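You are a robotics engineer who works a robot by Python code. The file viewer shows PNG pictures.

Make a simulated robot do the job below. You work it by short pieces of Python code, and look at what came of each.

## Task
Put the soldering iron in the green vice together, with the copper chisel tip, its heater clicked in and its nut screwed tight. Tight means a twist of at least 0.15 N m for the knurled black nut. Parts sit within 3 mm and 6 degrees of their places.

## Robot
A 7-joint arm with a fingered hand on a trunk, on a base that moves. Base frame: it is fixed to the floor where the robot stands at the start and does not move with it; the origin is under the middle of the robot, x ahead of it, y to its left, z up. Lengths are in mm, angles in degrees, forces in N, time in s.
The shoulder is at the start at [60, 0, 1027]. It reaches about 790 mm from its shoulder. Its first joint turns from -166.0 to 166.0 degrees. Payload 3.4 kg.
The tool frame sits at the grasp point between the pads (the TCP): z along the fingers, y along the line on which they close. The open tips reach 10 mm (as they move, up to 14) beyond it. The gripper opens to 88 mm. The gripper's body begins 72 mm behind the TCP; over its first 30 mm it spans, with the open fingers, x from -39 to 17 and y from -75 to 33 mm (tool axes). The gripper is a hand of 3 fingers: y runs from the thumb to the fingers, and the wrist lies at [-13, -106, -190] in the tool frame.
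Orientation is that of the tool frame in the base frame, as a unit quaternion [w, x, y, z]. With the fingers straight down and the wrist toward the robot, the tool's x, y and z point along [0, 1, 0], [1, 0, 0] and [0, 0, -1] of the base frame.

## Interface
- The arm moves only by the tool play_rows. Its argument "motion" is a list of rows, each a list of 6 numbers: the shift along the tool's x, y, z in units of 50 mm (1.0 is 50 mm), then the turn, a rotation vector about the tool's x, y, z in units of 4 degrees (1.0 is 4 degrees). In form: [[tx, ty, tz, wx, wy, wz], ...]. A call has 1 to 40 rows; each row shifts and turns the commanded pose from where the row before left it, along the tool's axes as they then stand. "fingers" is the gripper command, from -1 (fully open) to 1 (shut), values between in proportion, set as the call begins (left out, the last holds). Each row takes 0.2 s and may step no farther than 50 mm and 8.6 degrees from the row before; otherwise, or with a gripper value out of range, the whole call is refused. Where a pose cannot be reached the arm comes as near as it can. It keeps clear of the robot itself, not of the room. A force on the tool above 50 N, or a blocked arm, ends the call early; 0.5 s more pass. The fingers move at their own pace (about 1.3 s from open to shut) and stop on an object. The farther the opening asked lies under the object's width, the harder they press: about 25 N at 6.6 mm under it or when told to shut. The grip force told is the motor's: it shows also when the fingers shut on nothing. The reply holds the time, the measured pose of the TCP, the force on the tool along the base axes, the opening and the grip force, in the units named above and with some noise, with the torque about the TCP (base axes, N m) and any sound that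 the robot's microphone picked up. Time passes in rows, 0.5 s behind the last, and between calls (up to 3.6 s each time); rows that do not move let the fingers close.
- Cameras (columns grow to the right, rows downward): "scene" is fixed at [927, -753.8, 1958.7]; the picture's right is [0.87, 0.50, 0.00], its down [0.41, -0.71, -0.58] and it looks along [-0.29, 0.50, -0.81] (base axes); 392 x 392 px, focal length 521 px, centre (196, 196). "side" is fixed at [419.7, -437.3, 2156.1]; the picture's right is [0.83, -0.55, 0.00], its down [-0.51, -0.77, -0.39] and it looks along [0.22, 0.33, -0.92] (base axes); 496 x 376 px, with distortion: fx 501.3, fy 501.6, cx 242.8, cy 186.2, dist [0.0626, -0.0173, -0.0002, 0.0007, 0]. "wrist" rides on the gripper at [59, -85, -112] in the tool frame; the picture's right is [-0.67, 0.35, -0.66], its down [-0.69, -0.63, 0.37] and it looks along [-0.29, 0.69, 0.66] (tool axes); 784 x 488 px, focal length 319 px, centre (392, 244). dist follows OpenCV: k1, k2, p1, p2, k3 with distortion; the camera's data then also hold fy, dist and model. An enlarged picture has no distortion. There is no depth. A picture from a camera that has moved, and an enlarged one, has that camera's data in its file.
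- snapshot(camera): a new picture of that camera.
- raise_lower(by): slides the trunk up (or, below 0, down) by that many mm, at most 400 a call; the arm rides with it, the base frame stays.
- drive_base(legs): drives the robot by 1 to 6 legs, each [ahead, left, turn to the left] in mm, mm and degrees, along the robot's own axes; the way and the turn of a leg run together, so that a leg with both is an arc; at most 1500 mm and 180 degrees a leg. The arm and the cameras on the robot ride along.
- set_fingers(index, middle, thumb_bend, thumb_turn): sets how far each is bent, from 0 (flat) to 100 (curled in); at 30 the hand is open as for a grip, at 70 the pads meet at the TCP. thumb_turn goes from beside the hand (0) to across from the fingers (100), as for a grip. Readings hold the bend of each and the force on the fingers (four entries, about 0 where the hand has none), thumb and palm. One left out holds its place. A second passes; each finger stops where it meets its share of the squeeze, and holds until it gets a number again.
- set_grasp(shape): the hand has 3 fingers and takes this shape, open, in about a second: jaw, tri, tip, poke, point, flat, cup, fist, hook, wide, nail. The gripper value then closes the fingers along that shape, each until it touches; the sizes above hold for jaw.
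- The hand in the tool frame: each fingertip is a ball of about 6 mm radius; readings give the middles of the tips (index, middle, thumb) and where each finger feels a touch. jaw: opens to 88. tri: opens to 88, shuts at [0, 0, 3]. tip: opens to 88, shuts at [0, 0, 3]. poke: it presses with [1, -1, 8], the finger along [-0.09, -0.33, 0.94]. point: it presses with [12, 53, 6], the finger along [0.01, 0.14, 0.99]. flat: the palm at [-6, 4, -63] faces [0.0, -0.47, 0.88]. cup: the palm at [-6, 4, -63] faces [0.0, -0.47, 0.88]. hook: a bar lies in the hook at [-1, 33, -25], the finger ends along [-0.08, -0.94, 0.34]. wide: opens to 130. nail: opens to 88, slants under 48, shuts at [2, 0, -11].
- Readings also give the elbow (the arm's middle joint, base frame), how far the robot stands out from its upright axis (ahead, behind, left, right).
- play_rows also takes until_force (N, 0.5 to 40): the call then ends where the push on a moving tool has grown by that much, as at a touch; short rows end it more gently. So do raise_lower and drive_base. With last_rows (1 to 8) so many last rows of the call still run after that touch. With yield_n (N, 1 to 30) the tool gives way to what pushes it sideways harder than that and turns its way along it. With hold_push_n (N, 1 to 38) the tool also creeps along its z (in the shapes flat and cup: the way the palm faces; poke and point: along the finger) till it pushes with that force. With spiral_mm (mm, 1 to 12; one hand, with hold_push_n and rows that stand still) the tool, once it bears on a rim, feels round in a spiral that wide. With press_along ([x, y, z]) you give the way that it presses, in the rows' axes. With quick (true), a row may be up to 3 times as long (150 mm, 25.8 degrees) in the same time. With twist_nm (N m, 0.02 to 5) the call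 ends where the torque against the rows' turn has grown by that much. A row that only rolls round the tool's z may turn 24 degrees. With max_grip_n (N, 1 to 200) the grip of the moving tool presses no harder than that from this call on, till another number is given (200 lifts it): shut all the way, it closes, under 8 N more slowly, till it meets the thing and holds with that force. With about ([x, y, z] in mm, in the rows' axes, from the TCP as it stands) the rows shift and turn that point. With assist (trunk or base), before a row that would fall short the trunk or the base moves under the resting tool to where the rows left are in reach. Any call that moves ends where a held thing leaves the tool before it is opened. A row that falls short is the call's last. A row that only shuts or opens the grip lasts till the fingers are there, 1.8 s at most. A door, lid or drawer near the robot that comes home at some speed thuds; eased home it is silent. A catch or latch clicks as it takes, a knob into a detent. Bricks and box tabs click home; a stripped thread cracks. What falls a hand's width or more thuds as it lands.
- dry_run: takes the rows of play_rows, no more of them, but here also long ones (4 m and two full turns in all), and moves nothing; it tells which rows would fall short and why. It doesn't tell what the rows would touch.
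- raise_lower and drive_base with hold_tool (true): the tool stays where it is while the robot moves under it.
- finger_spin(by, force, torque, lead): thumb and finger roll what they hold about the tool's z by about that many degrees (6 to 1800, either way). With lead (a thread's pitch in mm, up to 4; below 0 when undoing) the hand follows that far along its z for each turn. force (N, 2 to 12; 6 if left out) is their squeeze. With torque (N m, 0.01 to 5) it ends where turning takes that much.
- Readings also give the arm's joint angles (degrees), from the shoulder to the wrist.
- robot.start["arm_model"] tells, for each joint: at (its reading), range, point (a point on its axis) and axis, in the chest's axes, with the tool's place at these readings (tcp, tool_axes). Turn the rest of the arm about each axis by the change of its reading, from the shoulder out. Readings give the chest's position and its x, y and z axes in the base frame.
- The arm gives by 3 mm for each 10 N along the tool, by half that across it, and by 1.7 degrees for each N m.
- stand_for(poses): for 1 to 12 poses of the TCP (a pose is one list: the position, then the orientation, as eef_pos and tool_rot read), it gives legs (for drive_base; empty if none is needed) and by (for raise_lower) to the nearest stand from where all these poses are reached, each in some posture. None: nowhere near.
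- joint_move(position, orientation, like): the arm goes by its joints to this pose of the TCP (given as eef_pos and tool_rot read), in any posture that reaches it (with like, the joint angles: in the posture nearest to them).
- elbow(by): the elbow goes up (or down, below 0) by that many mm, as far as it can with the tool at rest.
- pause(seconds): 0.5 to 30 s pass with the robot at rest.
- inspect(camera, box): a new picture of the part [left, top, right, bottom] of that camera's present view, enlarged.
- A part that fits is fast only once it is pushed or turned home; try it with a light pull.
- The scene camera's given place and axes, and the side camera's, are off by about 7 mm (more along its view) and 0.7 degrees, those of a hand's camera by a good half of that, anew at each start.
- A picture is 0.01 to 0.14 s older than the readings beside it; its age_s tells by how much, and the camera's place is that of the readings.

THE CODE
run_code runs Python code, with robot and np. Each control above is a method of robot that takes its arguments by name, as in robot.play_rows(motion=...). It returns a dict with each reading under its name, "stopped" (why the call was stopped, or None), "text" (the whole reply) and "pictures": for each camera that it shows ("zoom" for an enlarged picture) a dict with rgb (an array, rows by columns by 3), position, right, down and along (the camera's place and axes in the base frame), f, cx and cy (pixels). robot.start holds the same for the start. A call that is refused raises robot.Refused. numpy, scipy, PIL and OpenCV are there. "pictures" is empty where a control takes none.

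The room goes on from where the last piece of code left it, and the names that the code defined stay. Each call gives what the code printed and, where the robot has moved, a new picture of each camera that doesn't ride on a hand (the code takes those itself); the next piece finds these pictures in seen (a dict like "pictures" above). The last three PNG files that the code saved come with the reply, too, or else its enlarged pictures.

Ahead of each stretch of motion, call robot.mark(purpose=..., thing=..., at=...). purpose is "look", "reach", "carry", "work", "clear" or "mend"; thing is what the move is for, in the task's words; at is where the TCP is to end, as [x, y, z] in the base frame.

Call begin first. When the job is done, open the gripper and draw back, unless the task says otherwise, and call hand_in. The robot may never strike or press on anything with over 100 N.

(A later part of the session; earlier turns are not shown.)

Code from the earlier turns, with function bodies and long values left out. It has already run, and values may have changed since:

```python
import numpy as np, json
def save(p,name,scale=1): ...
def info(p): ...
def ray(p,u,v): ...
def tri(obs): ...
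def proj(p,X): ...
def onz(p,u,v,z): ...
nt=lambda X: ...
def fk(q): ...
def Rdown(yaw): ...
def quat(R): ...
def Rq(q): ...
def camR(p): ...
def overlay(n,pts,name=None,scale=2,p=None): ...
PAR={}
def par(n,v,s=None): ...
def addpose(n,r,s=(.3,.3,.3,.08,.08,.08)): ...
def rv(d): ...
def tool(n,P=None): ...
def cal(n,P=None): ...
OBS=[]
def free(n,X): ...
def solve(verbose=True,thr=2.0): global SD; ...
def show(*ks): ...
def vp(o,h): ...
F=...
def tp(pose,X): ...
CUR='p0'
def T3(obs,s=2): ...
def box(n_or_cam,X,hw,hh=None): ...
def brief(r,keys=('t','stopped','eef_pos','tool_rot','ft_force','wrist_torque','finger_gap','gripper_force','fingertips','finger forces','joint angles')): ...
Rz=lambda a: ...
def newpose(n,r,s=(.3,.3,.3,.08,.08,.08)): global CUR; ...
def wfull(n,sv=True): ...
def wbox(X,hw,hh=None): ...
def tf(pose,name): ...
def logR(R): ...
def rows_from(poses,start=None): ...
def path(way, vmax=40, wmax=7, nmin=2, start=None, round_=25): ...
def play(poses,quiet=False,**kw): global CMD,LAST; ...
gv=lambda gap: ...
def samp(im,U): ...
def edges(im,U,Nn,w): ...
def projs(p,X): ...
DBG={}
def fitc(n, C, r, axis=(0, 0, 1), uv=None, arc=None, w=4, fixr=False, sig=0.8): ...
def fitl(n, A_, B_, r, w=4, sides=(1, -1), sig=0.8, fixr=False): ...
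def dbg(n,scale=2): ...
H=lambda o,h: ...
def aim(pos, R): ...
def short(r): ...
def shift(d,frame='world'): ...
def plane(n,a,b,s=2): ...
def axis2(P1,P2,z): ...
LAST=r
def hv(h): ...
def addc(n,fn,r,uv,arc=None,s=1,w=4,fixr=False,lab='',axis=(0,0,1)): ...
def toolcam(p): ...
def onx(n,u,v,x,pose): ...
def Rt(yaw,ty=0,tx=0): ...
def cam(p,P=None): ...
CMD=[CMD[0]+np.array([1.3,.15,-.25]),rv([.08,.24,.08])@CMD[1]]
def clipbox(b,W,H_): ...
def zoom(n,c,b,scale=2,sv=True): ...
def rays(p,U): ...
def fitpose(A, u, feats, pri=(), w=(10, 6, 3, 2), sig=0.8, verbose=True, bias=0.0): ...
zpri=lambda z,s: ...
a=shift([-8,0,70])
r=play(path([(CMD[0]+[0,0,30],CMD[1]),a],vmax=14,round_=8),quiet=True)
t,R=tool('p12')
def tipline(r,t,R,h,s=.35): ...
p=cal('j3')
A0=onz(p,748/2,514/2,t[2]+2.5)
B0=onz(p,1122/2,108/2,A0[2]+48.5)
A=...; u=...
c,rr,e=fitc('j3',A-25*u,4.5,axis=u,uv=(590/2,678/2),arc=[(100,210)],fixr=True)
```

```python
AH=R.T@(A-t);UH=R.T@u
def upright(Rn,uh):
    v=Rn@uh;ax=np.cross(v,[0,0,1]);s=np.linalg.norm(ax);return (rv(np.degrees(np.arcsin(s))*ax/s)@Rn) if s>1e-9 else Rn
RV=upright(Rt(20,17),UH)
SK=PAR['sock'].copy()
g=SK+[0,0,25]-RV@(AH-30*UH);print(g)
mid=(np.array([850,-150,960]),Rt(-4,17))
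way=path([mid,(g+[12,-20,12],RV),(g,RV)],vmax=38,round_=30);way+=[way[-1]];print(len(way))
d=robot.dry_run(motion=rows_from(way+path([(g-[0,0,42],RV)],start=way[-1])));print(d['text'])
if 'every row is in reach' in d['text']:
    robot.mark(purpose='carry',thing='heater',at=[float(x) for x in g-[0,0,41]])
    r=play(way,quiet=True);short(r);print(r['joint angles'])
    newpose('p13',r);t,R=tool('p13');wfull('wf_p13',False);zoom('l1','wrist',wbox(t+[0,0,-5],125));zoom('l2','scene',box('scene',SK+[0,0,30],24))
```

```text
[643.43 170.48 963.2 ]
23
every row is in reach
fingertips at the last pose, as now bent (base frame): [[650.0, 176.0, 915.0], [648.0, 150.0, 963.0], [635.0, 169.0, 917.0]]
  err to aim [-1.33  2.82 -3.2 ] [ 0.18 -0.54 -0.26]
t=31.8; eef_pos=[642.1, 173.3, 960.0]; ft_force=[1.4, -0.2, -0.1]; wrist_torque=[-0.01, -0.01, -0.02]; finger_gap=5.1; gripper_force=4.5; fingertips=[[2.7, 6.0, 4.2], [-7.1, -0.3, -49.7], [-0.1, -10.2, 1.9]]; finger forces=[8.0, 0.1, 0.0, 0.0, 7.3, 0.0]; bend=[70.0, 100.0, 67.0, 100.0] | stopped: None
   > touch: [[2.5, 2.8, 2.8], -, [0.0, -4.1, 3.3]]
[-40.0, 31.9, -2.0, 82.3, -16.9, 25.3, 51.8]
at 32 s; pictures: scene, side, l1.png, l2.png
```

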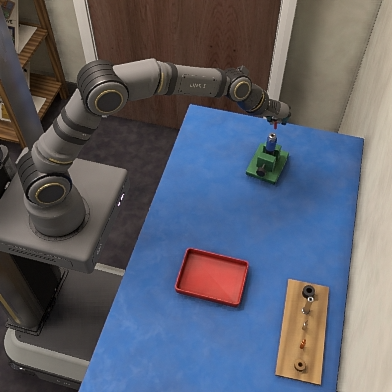

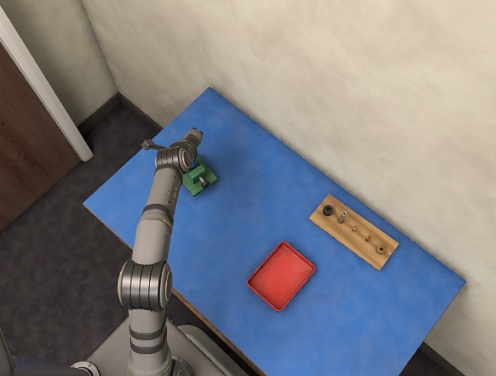

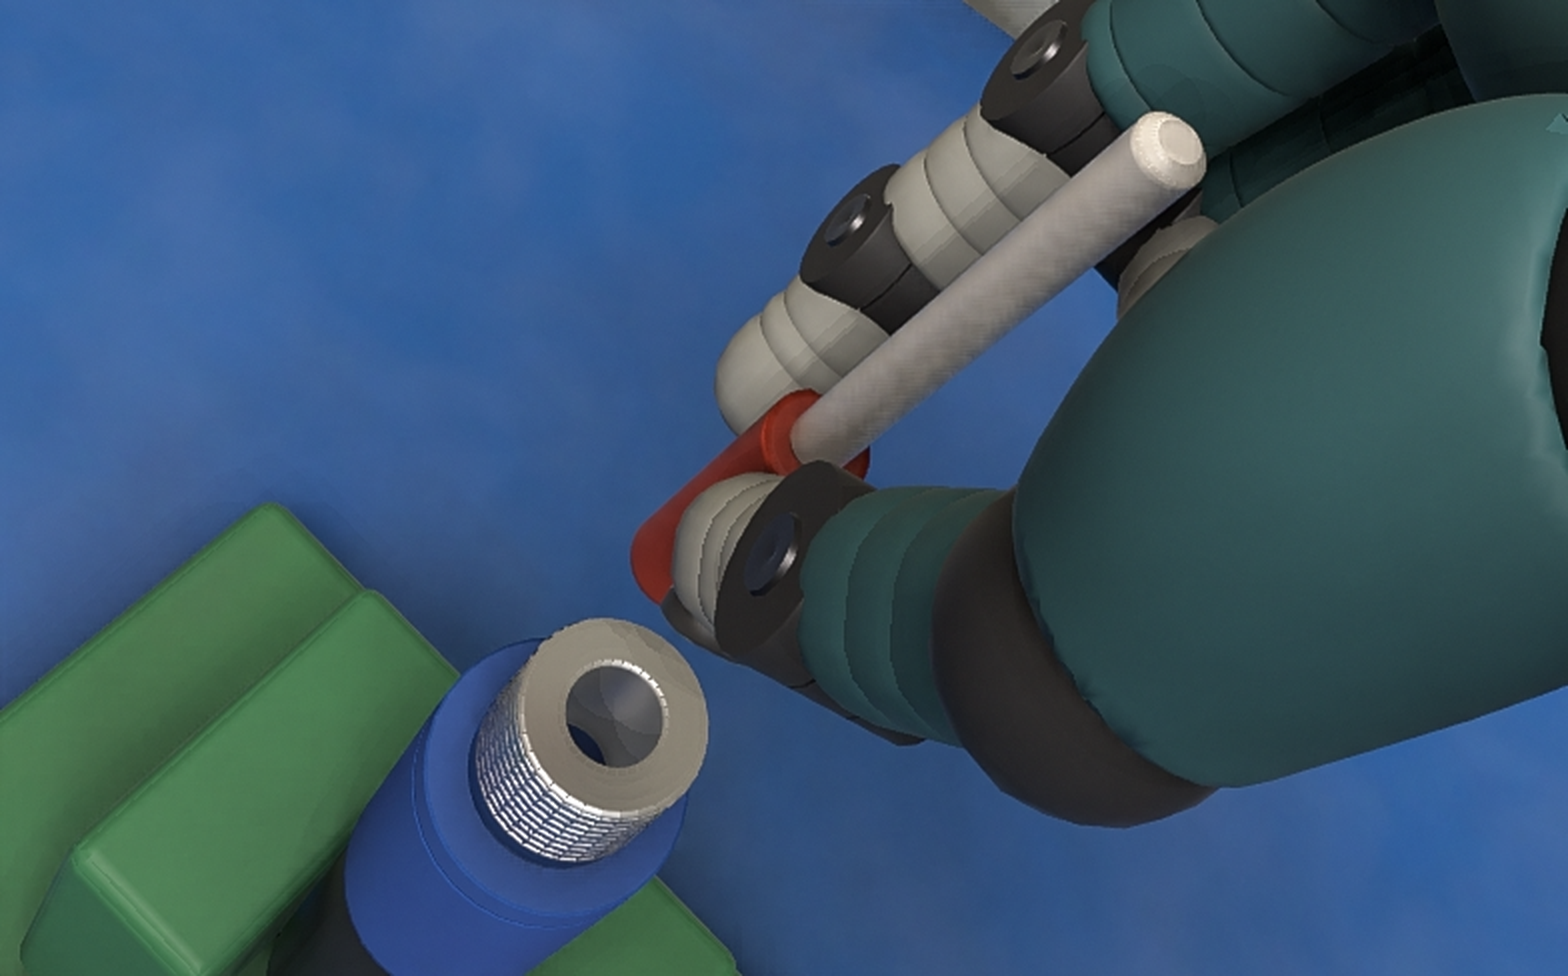

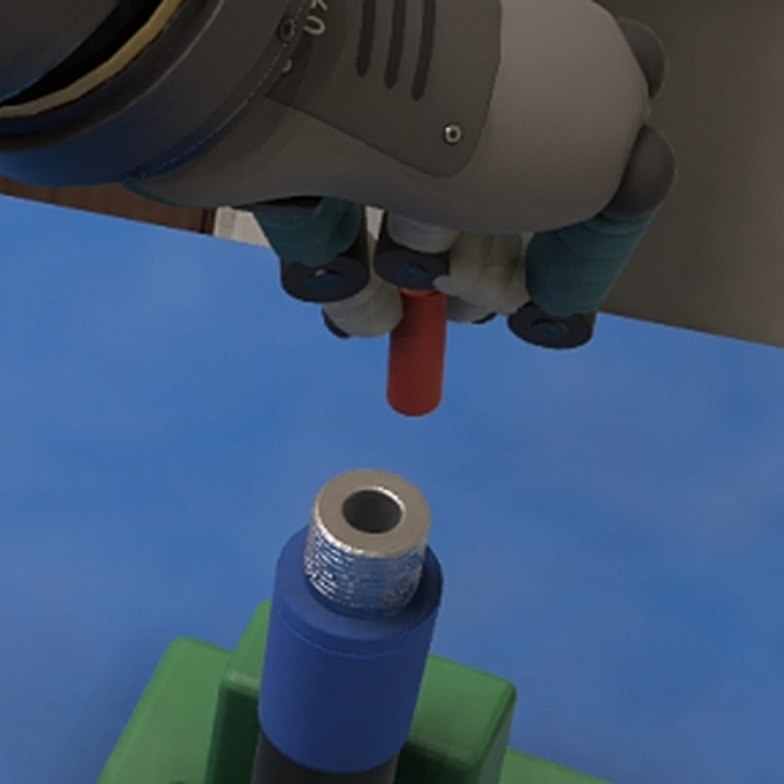

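```python
print('pred',proj(cal('l1'),SK)*2,proj(cal('l2'),SK)*2)
addc('l1',F['socket'],9.5,(614,714),[(215,40)],1.0,lab='sock');print(fitc('l1',SK,5,uv=(616/2,715/2),arc=[(80,220)]))
for n in('k1','k2'): print(n,fitc(n,SK,9.5,arc=[(190,350)],w=3),fitc(n,SK,5,arc=[(10,170)],w=3))
addc('l2',F['socket'],9.5,(372,511),[(190,350)],.6,w=3,lab='sock')
OBS.append(('l2',tf('p13','scrB'),452/2,133/2,.7,'scrB'))
solve();show('sock','wrist','pose_p13','scene')
t,R=tool('p13');p=cal('l1')
A0=onz(p,826/2,440/2,t[2]+3);B0=onz(p,1170/2,146/2,A0[2]+48.4)
print(proj(cal('l2'),A0)*2,proj(cal('l2'),A0-28*(B0-A0)/np.linalg.norm(B0-A0))*2)
HF=lambda w,s:[('cyl',w,8,44,2.5,(1,-1)),('cyl',w,-25,-4,4.5,(1,)),('cir',w,47.7,2.5,[(250,20)]),('cir',w,-.4,4.5,[(215,260),(10,45)]),('cir',w,-28.3,4.5,[(120,210)]),('cyl',s,-27,-16,4.5,(1,-1)),('cir',s,-28.3,4.5,[(30,150)])]
A,u=fitpose(A0,B0-A0,HF('l1','l2'),w=(8,6,3,2))
print(A,u,'in tool',R.T@(A-t),R.T@u,'bottom',R.T@(A-29*u-t),'bottom-socket',A-29*u-PAR['sock']);dbg('l1');dbg('l2')
```

```text
pred [624.03 701.62] [372.2  510.03]
l1 sock [614.2  716.31] 9.55 0.12
(array([307.81, 357.67]), np.float64(4.916505047831483), 0.07297211296554432)
k1 (array([205.56, 163.7 ]), np.float64(9.50315073183153), 0.057881673852370225) (array([205.58, 163.79]), np.float64(4.825584669150409), 0.08812186253455973)
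k2 (array([246.83, 166.11]), np.float64(9.579425651385387), 0.08751794452601191) (array([246.49, 165.55]), np.float64(4.904487445386178), 0.05772841260150163)
l2 sock [372.03 512.26] 9.49 0.05
rms 0.5597431215096912
  big d3 cu_top [-2.59  2.04]
  big db board_c3 [2.02 0.5 ]
  big b1 tipt [8.52 1.  ]
sock [640.98 170.39 911.73] +- [0.33 0.38 0.52]
wrist [ 1.12 -4.31 -6.85  0.03 -0.05  0.07] +- [0.29 0.26 0.34 0.06 0.06 0.07]
pose_p13 [ 0.12  0.15  0.22 -0.02 -0.01  0.  ] +- [0.26 0.28 0.3  0.07 0.08 0.08]
scene [ 3.   -0.96 -0.6  -0.13  0.23 -0.05] +- [1.27 1.16 0.79 0.05 0.06 0.03]
[428.23 284.16] [421.   399.96]
    ('cyl', 'l1', 8, 44) 1 med 0.03 mad 0.09
    ('cyl', 'l1', 8, 44) -1 med -0.07 mad 0.36
    ('cyl', 'l1', -25, -4) 1 med -0.16 mad 0.06
    ('cir', 'l1', 47.7, 2.5) 0 med -0.05 mad 0.15
    ('cir', 'l1', -0.4, 4.5) 0 med 0.01 mad 0.11
    ('cir', 'l1', -28.3, 4.5) 0 med 0.04 mad 0.07
    ('cyl', 'l2', -27, -16) 1 med -0.23 mad 0.22
    ('cyl', 'l2', -27, -16) -1 med -0.23 mad 0.21
    ('cir', 'l2', -28.3, 4.5) 0 med -0.04 mad 0.08
   sd [0.06 0.02 0.08 0.04 0.07]
[641.51 173.76 963.58] [-0.04 -0.07  1.  ] in tool [ 1.54 -0.44 -3.06] [ 0.25 -0.03 -0.97] bottom [-5.68  0.28 25.01] bottom-socket [ 1.61  5.53 22.96]
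at 32 s; pictures: l1_f.png, l2_f.png
```

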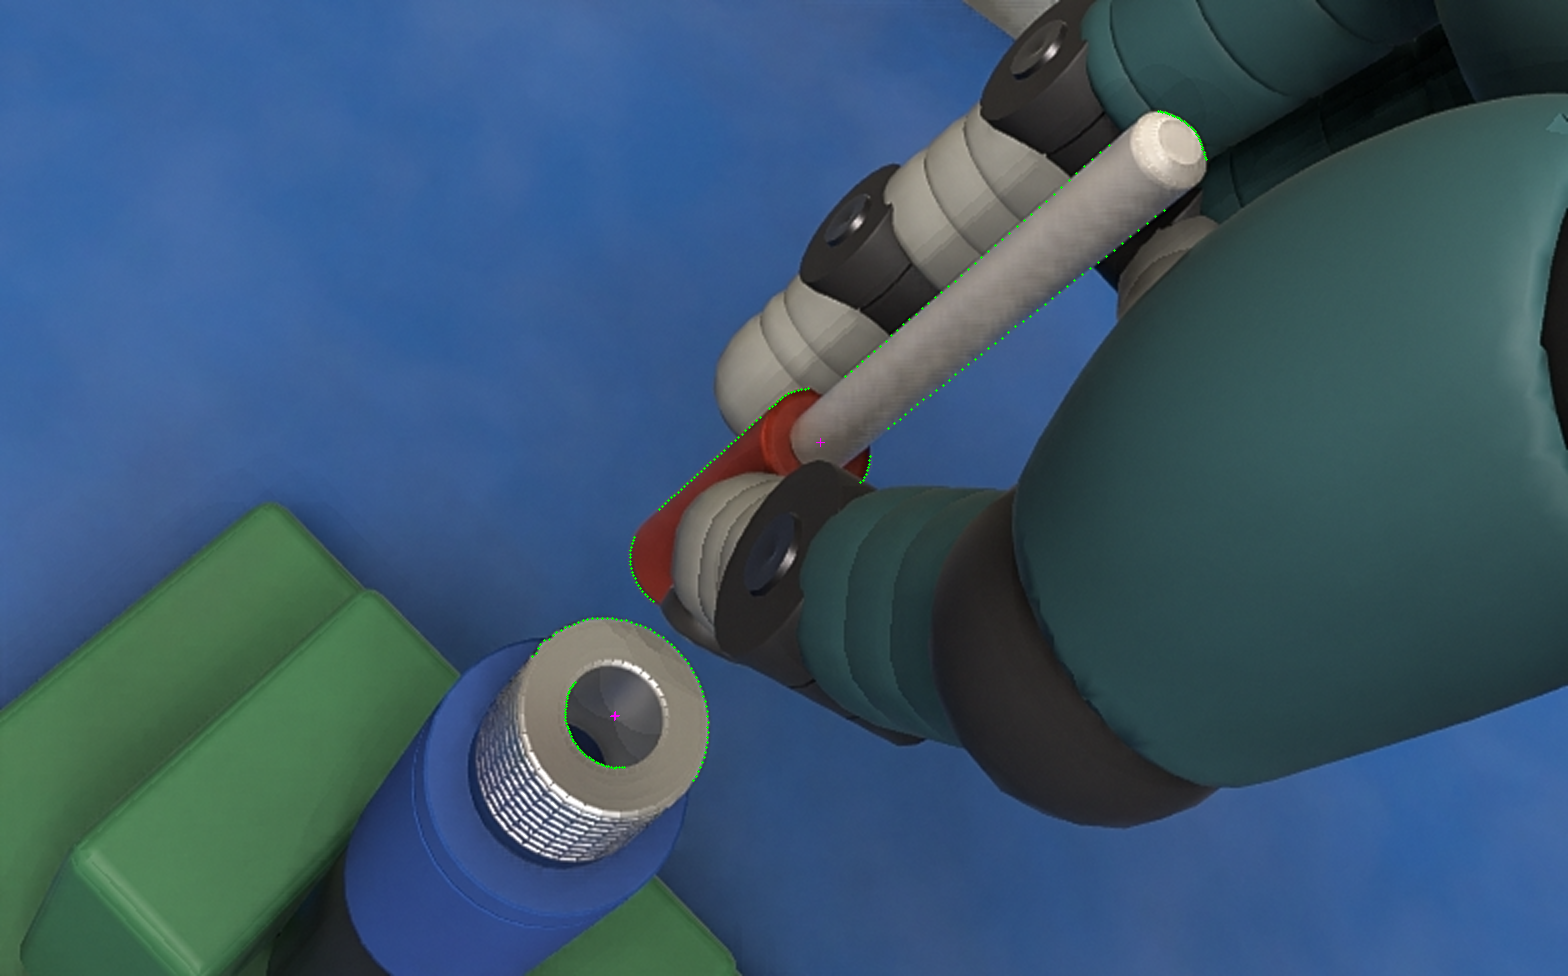

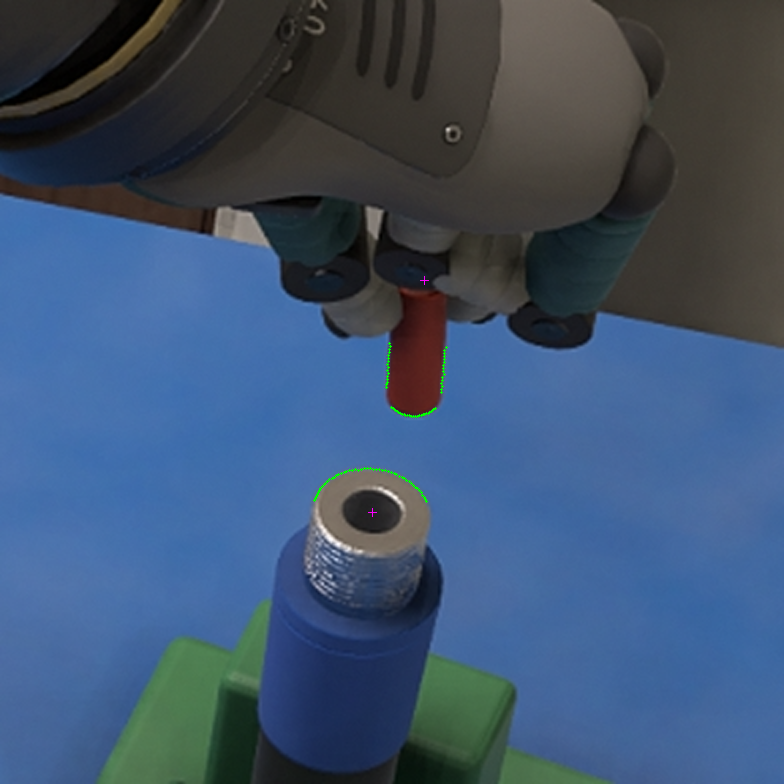

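```python
def correct(Bp,u,target,k=1.0):
    Q=upright(np.eye(3),u);Q=rv(logR(Q)*k);t_,R_=tool(CUR)
    return (CMD[0]+(np.array(target)+Q@(t_-Bp)-t_),Q@CMD[1])
def look(name,Atool,Utool,feats,hw=125,w=(8,6,3,2),pri=(),verbose=False,sh=20,cen=None):
    newpose(name,LAST);t,R=tool(name);wfull('wf_'+name,False)
    zoom(name+'w','wrist',wbox(t+[0,0,-3] if cen is None else cen,hw),sv=False);zoom(name+'s','scene',box('scene',t+[0,0,-sh],24),sv=False)
    A,u=fitpose(t+R@Atool,R@Utool,feats(name+'w',name+'s'),w=w,pri=pri,verbose=verbose)
    return A,u,R.T@(A-t),R.T@u
AH=R.T@(A-t);UH=R.T@u;SK=PAR['sock'].copy()
a=correct(A-29*u,u,SK+[0,0,3.5])
way=path([a],vmax=6,wmax=2);way+=[way[-1]]
r=play(way,quiet=True);short(r)
A,u,AH,UH=look('p14',AH,UH,HF,verbose=True,w=(10,6,3,2))
print(u,'in tool',AH,UH,'bottom-socket',A-29*u-SK)
for n in('p14w','p14s'): print(n,fitc(n,SK,9.5,arc=[(100,250)] if n[-1]=='w' else [(140,220),(320,40)],w=3,fixr=True)[0]-proj(cal(n),SK));dbg(n)
```

```text
err to aim [ 1.42  0.54 -1.36] [ 0.07 -0.47 -0.23]
t=33.2; eef_pos=[644.2, 167.4, 942.5]; ft_force=[-0.4, 0.6, 0.0]; wrist_torque=[-0.05, -0.02, -0.02]; finger_gap=5.3; gripper_force=4.4; fingertips=[[0.8, 6.5, 2.5], [-6.6, -2.0, -47.8], [2.1, -9.7, 2.4]]; finger forces=[4.1, 0.0, 0.0, 0.0, 4.3, 0.1]; bend=[68.0, 100.0, 66.0, 100.0] | stopped: None
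   > touch: [[-0.3, 3.2, 3.0], -, [1.5, -6.2, 2.1]]
    ('cyl', 'p14w', 8, 44) 1 med 0.28 mad 0.38
    ('cyl', 'p14w', 8, 44) -1 med -0.23 mad 0.61
    ('cyl', 'p14w', -25, -4) 1 med -0.97 mad 0.61
    ('cir', 'p14w', 47.7, 2.5) 0 med -0.09 mad 0.68
    ('cir', 'p14w', -0.4, 4.5) 0 med -0.87 mad 0.44
    ('cir', 'p14w', -28.3, 4.5) 0 med -0.42 mad 0.79
    ('cyl', 'p14s', -27, -16) 1 med -0.18 mad 0.23
    ('cyl', 'p14s', -27, -16) -1 med -0.79 mad 0.49
    ('cir', 'p14s', -28.3, 4.5) 0 med 0.13 mad 0.46
   sd [0.08 0.03 0.12 0.08 0.13]
[-0.04  0.03  1.  ] in tool [ 2.33 -1.51 -4.05] [ 0.28 -0.05 -0.96] bottom-socket [ 2.52 -3.06  6.33]
p14w [-0.18 -0.2 ]
p14s [-0.05  1.06]
at 33 s; pictures: scene, side, p14w_f.png, p14s_f.png
```

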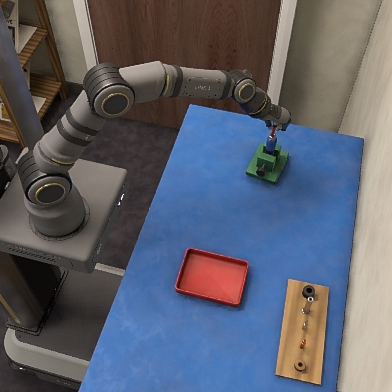

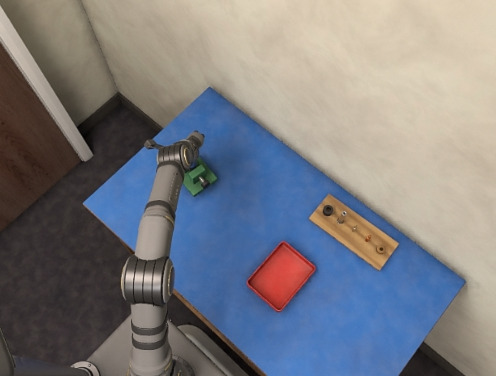

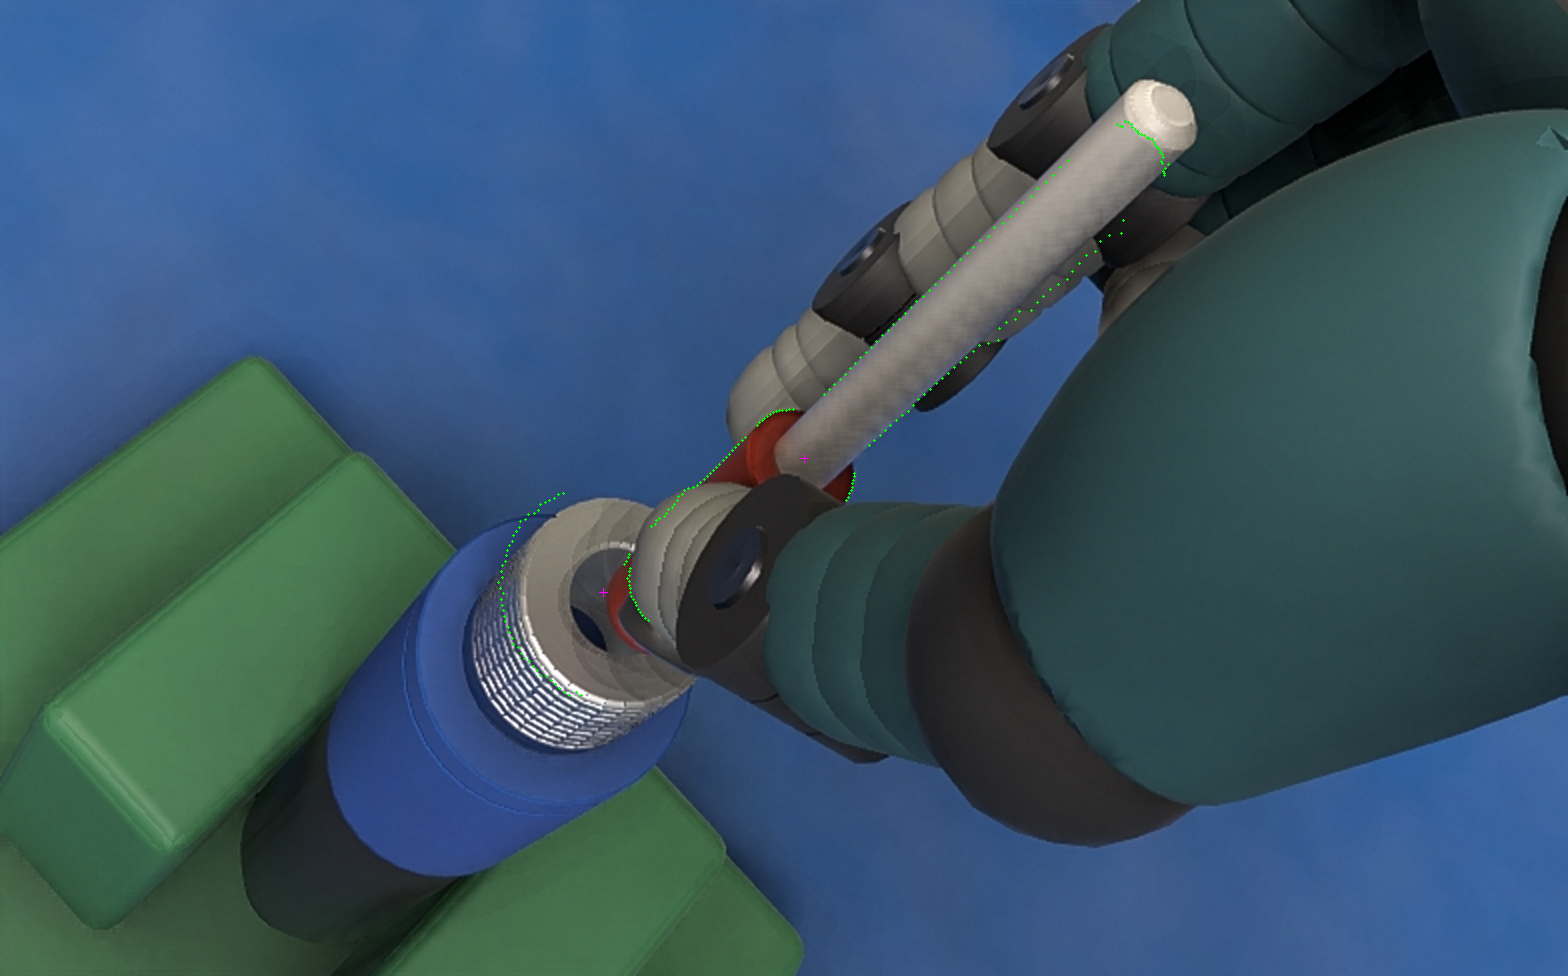

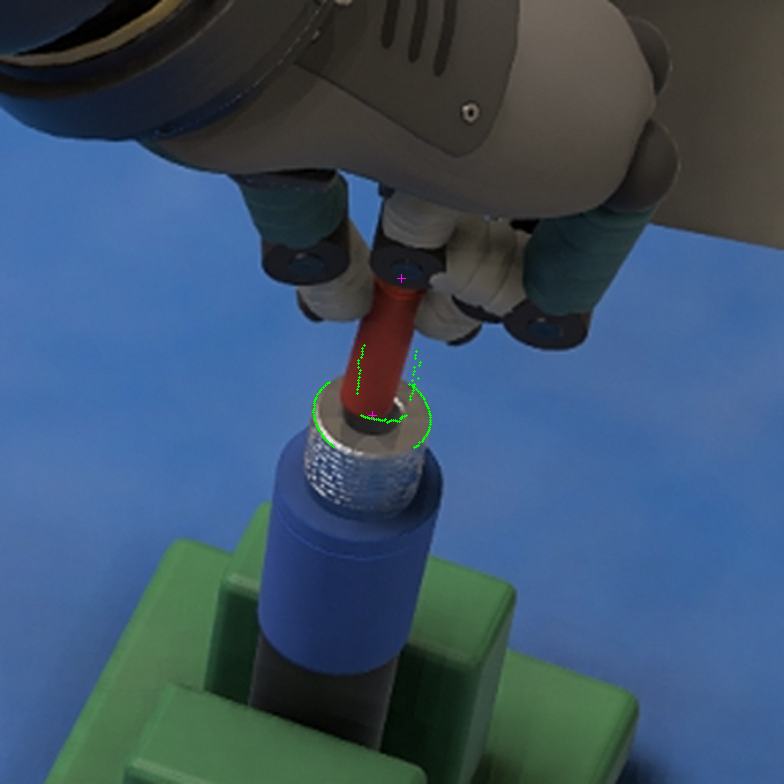

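```python
def fixpose(name,n,X,uv):
    # shifts the hand's pose so that the known point X falls on uv in wrist picture n
    p=cal(n);o,d=ray(p,*uv);e=np.array(X)-(o+d*((np.array(X)-o)@d));PAR['pose_'+name][:3]+=e;return e
c,rr,e=fitc('p14w',SK,9.5,uv=(620/2,600/2),arc=[(225,285)],w=4,fixr=True);c2,rr2,e2=fitc('p14w',SK,4.9,uv=(620/2,600/2),arc=[(105,200)],w=4,fixr=True);print(c*2,c2*2,e,e2)
print('pose fix',fixpose('p14','p14w',SK,c2))
t,R=tool('p14');print('screw',proj(cal('p14s'),t+R@PAR['scrB'])*2,'seen 470,111')
def init2(w,s,Aw,As,Bw,L):
    A0,e=tri([(cal(w),Aw[0]/2,Aw[1]/2),(cal(s),As[0]/2,As[1]/2)]);o,d=ray(cal(w),Bw[0]/2,Bw[1]/2)
    b=(A0-o)@d;cc=(A0-o)@(A0-o)-L*L;s_=b-np.sqrt(b*b-cc);return A0,(o+d*s_-A0)/L
A0,u0=init2('p14w','p14s',(805,457),(401,282),(1162,108),48.4);print(A0,u0)
HF2=lambda w,s:[('cyl',w,8,44,2.5,(1,-1)),('cyl',w,-10,-3,4.5,(1,)),('cir',w,47.7,2.5,[(250,20)]),('cir',w,-.4,4.5,[(215,260),(10,45)]),('cir',w,-28.3,4.5,[(130,210)]),('cyl',s,-26,-16,4.45,(1,-1))]
A,u=fitpose(A0,u0,HF2('p14w','p14s'),w=(8,6,3,2));print(u,'in tool',R.T@(A-t),R.T@u,'bottom-socket',A-29*u-SK);dbg('p14w');dbg('p14s')
```

```text
[619.26 600.7 ] [621.83 600.52] 0.1242611136369858 0.05372209984811936
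pose fix [-0.72  1.53 -0.38]
screw [472.29 111.05] seen 470,111
[642.49 169.4  945.2 ] [0.08 0.05 1.  ]
    ('cyl', 'p14w', 8, 44) 1 med 0.05 mad 0.11
    ('cyl', 'p14w', 8, 44) -1 med 0.33 mad 0.25
    ('cyl', 'p14w', -10, -3) 1 med -0.05 mad 0.08
    ('cir', 'p14w', 47.7, 2.5) 0 med -0.06 mad 0.58
    ('cir', 'p14w', -0.4, 4.5) 0 med -0.11 mad 0.18
    ('cir', 'p14w', -28.3, 4.5) 0 med 0.10 mad 0.10
    ('cyl', 'p14s', -26, -16) 1 med -0.17 mad 0.20
    ('cyl', 'p14s', -26, -16) -1 med -0.07 mad 0.19
   sd [0.09 0.03 0.14 0.06 0.14]
[0.09 0.05 1.  ] in tool [ 1.66 -0.76 -3.04] [ 0.26  0.07 -0.96] bottom-socket [-0.95 -2.24  4.9 ]
at 33 s; pictures: p14w_f.png, p14s_f.png
```

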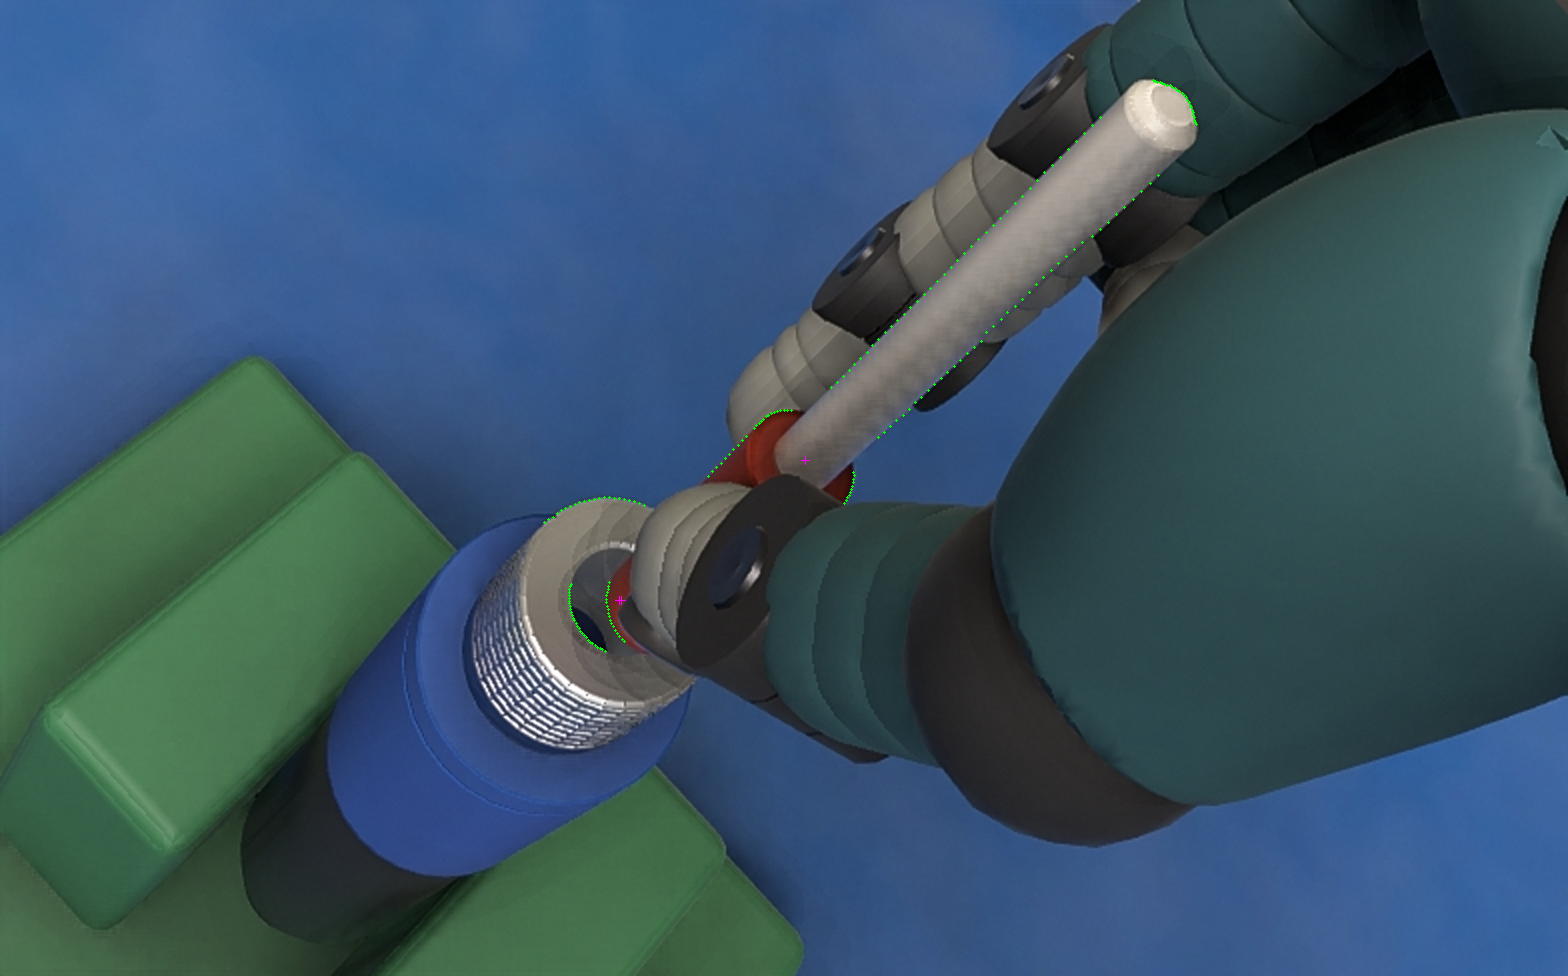

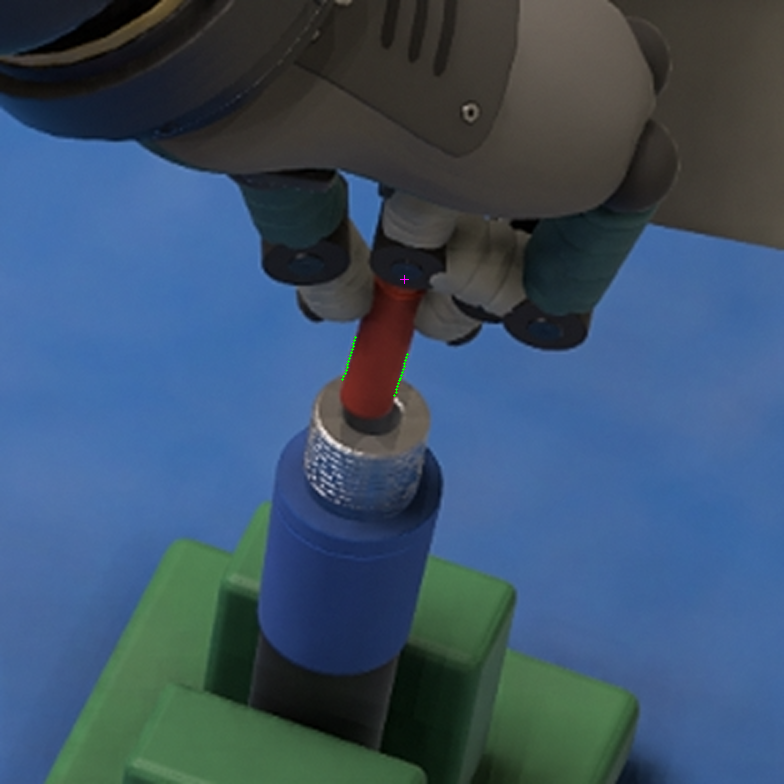

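```python
AH=R.T@(A-t);UH=R.T@u
a=correct(A-29*u,u,SK+[0,0,2.5])
way=path([a],vmax=2,wmax=1.6);way+=[way[-1]]*2
r=play(way,quiet=True);short(r)
def settle():
    global LAST
    r=robot.pause(seconds=0.5);LAST=r;short(r);print('  err to aim',np.array(r['eef_pos'])-CMD[0]);return r
settle()
def snap(name,hw=125,sh=20,cen=None,sv=True):
    newpose(name,LAST);t,R=tool(name);wfull('wf_'+name,False)
    zoom(name+'w','wrist',wbox(t+[0,0,-3] if cen is None else cen,hw),sv=sv);zoom(name+'s','scene',box('scene',t+[0,0,-sh],24),sv=sv);return t,R
t,R=snap('p15',sv=False)
c2,rr2,e2=fitc('p15w',SK,9.5,arc=[(225,280)],w=10,fixr=True);c3,_,e3=fitc('p15w',SK,9.5,arc=[(110,285)],uv=c2,w=3,fixr=True);print(c2*2,c3*2,proj(cal('p15w'),SK)*2,e2,e3)
A,u=fitpose(t+R@AH,R@UH,HF2('p15w','p15s'),w=(10,6,3,2));print(u,'in tool',R.T@(A-t),R.T@u,'bottom-socket',A-29*u-SK);dbg('p15w');dbg('p15s')
```

```text
err to aim [ 0.81  0.4  -2.57] [ 0.17 -0.35 -0.19]
t=34.7; eef_pos=[642.3, 168.3, 939.1]; ft_force=[-0.3, -0.2, -0.6]; wrist_torque=[0.01, -0.03, 0.0]; finger_gap=5.3; gripper_force=4.2; fingertips=[[0.8, 6.5, 2.5], [-6.6, -2.0, -47.8], [1.4, -10.2, 1.8]]; finger forces=[4.1, 0.0, 0.0, 0.0, 4.3, 0.0]; bend=[68.0, 100.0, 66.0, 100.0] | stopped: None
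   > mean force: [0.5, 0.06, 0.09]
   > touch: [[0.1, 3.1, 2.9], -, [0.0, -6.2, 1.5]]
t=35.2; eef_pos=[642.3, 168.2, 939.1]; ft_force=[-0.3, 0.2, -0.4]; wrist_torque=[-0.01, -0.03, 0.01]; finger_gap=5.3; gripper_force=4.7; fingertips=[[0.8, 6.5, 2.5], [-6.6, -2.0, -47.8], [1.4, -10.2, 1.8]]; finger forces=[4.1, 0.1, 0.0, 0.1, 4.2, 0.1]; bend=[68.0, 100.0, 66.0, 100.0] | stopped: None
   > mean force: [0.25, -0.05, -0.32]
   > touch: [[0.8, 3.1, 3.0], -, [-0.7, -5.9, 1.7]]
  err to aim [ 0.81  0.3  -2.57]
[636.67 609.31] [633.56 610.98] [629.19 598.76] 0.17392928246605685 0.4223552114546957
    ('cyl', 'p15w', 8, 44) 1 med 0.10 mad 0.11
    ('cyl', 'p15w', 8, 44) -1 med 0.46 mad 0.50
    ('cyl', 'p15w', -10, -3) 1 med -0.07 mad 0.06
    ('cir', 'p15w', 47.7, 2.5) 0 med -0.12 mad 0.59
    ('cir', 'p15w', -0.4, 4.5) 0 med -0.02 mad 0.12
    ('cir', 'p15w', -28.3, 4.5) 0 med 0.02 mad 0.09
    ('cyl', 'p15s', -26, -16) 1 med -0.06 mad 0.34
    ('cyl', 'p15s', -26, -16) -1 med -0.02 mad 0.17
   sd [0.11 0.02 0.14 0.06 0.15]
[0.01 0.01 1.  ] in tool [ 0.7  -0.1  -2.39] [ 0.26  0.08 -0.96] bottom-socket [ 0.81 -2.39  0.85]
at 35 s; pictures: scene, side, p15w_f.png, p15s_f.png
```

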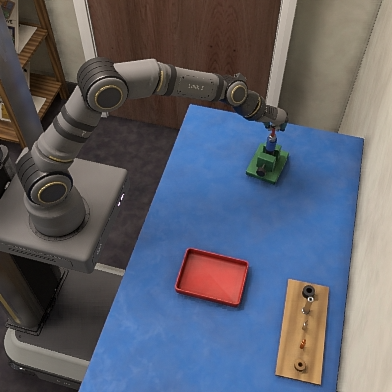

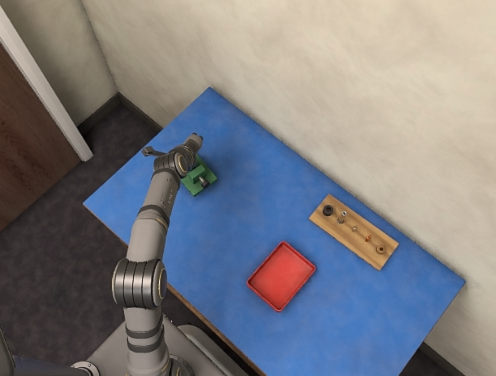

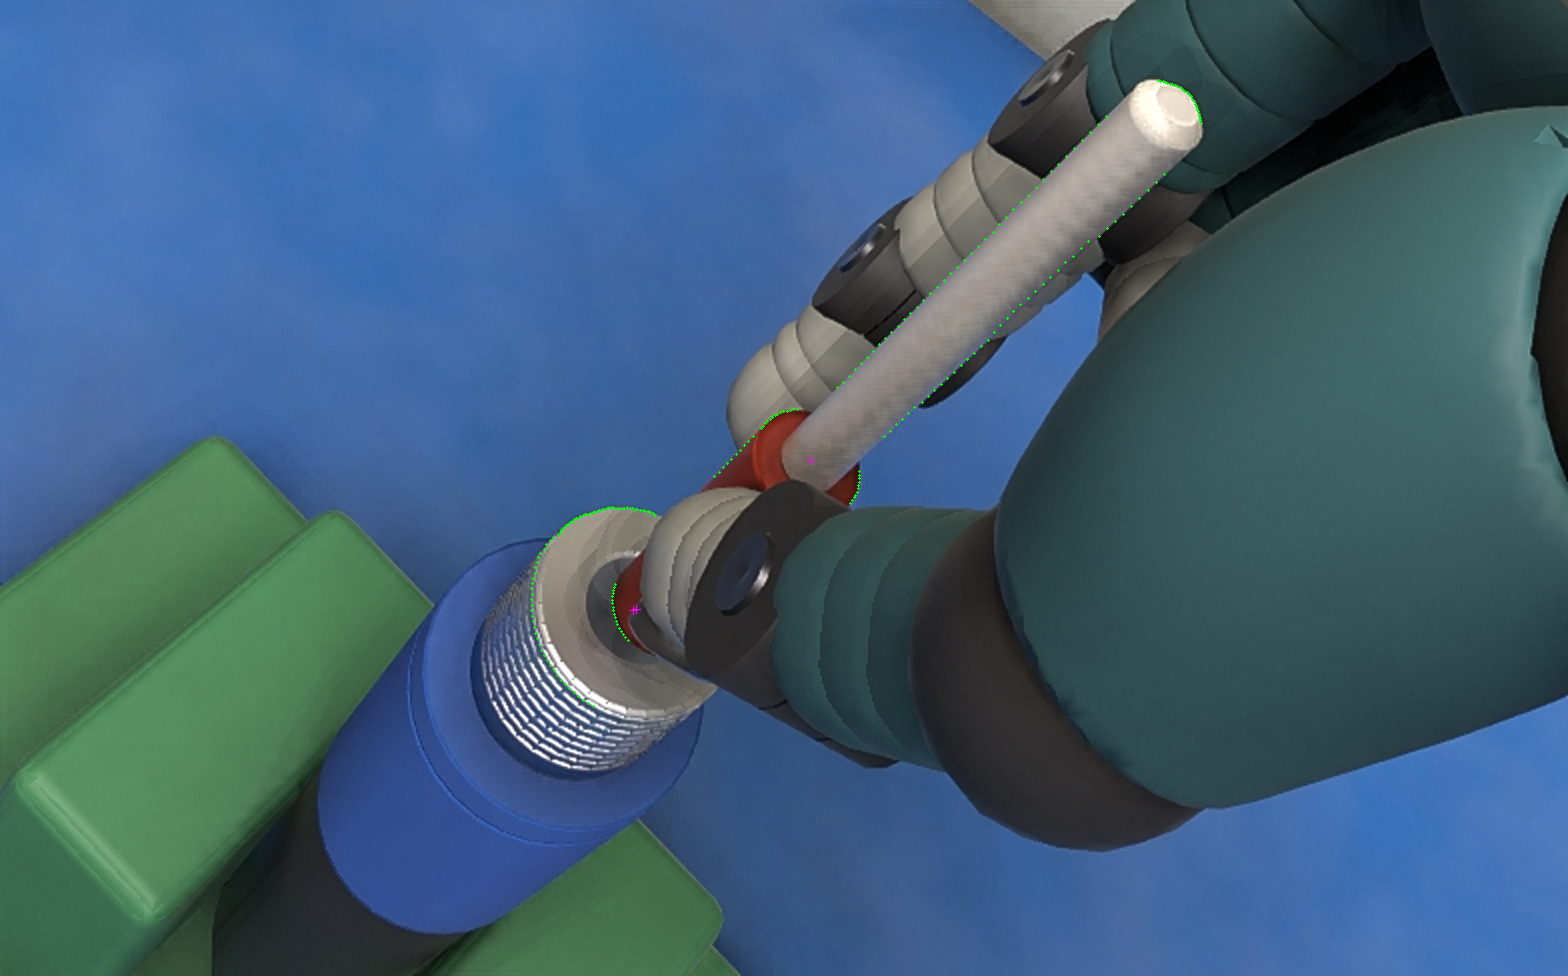

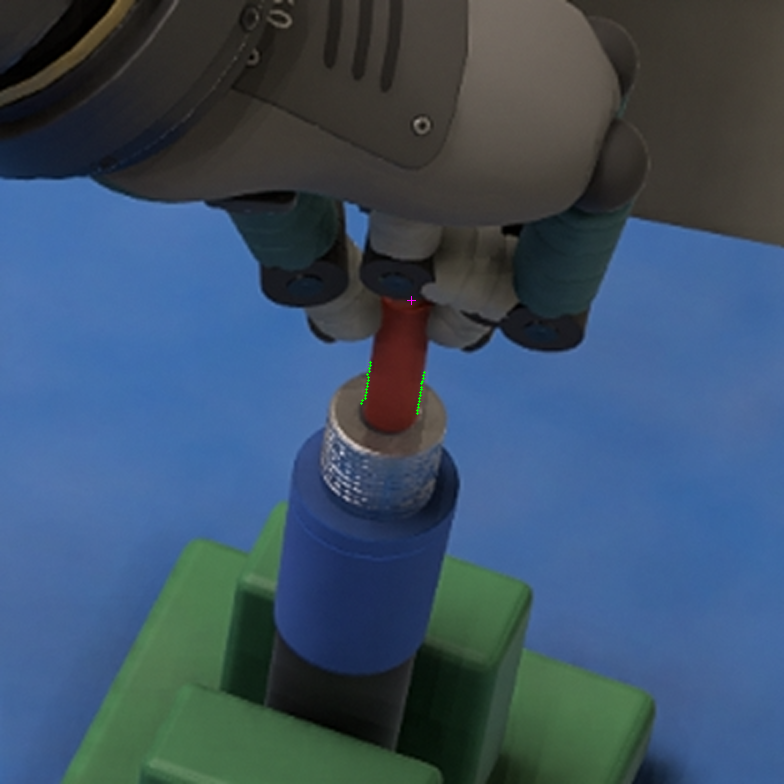

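```python
print(fitl('l1',SK-[0,0,45],SK-[0,0,22],13,w=8),fitc('l1',SK-[0,0,17],13,arc=[(170,250),(10,35)],w=8),proj(cal('l1'),SK-[0,0,17]),[proj(cal('l1'),SK-[0,0,h]) for h in(15,16,18,19)]);DBG.pop('l1')
def fixsock(name,feats,w=(12,6,3,2),X=None):
    n=name+'w';X=SK if X is None else X;p=cal(n);d=X-p['position'];d/=np.linalg.norm(d)
    a,u_=fitpose(X,[0,0,1],feats(n),pri=[lambda a,u:u[:2]/.0003,lambda a,u:((a-X)@d)/.01],w=w,verbose=False)
    PAR['pose_'+name][:3]+=X-a;print('pose fix',X-a)
SF=lambda n:[('cir',n,0,9.55,[(220,285)]),('cir',n,0,4.9,[(130,210)]),('cyl',n,-42,-24,13.0,(1,-1))]
fixsock('p15',SF);t,R=tool('p15')
print('screw',proj(cal('p15s'),t+R@PAR['scrB'])*2,'seen 421,124')
cs=fitc('p15s',SK,9.5,arc=[(150,215),(325,30)],w=3,fixr=True)[0];print('scene socket',cs-proj(cal('p15s'),SK))
A,u=fitpose(A+PAR['pose_p15'][:3],u,HF2('p15w','p15s')+[('cir','p15s',-28.3,4.45,[(40,140)])],w=(6,4,3,2));print(u,'in tool',R.T@(A-t),R.T@u,'bottom-socket',A-29*u-SK);dbg('p15w');dbg('p15s')
```

```text
(array([236.51, 428.49]), array([271.34, 396.54]), np.float64(13.381814132424411), 0.20780707391955866) (array([279.  , 386.88]), np.float64(13.631473193591), 0.12481377575371332) [278.37 387.62] [array([281.6 , 384.31]), array([279.98, 385.97]), array([276.78, 389.26]), array([275.19, 390.88])]
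pose fix [-0.01  1.28  0.05]
screw [422.75 121.37] seen 421,124
scene socket [-0.15  0.85]
    ('cyl', 'p15w', 8, 44) 1 med 0.08 mad 0.08
    ('cyl', 'p15w', 8, 44) -1 med 0.46 mad 0.48
    ('cyl', 'p15w', -10, -3) 1 med 0.01 mad 0.04
    ('cir', 'p15w', 47.7, 2.5) 0 med -0.08 mad 0.68
    ('cir', 'p15w', -0.4, 4.5) 0 med 0.10 mad 0.22
    ('cir', 'p15w', -28.3, 4.5) 0 med -0.15 mad 0.09
    ('cyl', 'p15s', -26, -16) 1 med 0.29 mad 0.27
    ('cyl', 'p15s', -26, -16) -1 med -0.34 mad 0.08
    ('cir', 'p15s', -28.3, 4.45) 0 med 0.90 mad 0.60
   sd [0.11 0.02 0.13 0.06 0.14]
[0.01 0.01 1.  ] in tool [ 0.86 -0.38 -2.7 ] [ 0.26  0.08 -0.96] bottom-socket [ 0.57 -1.16  1.21]
at 35 s; pictures: p15w_f.png, p15s_f.png
```

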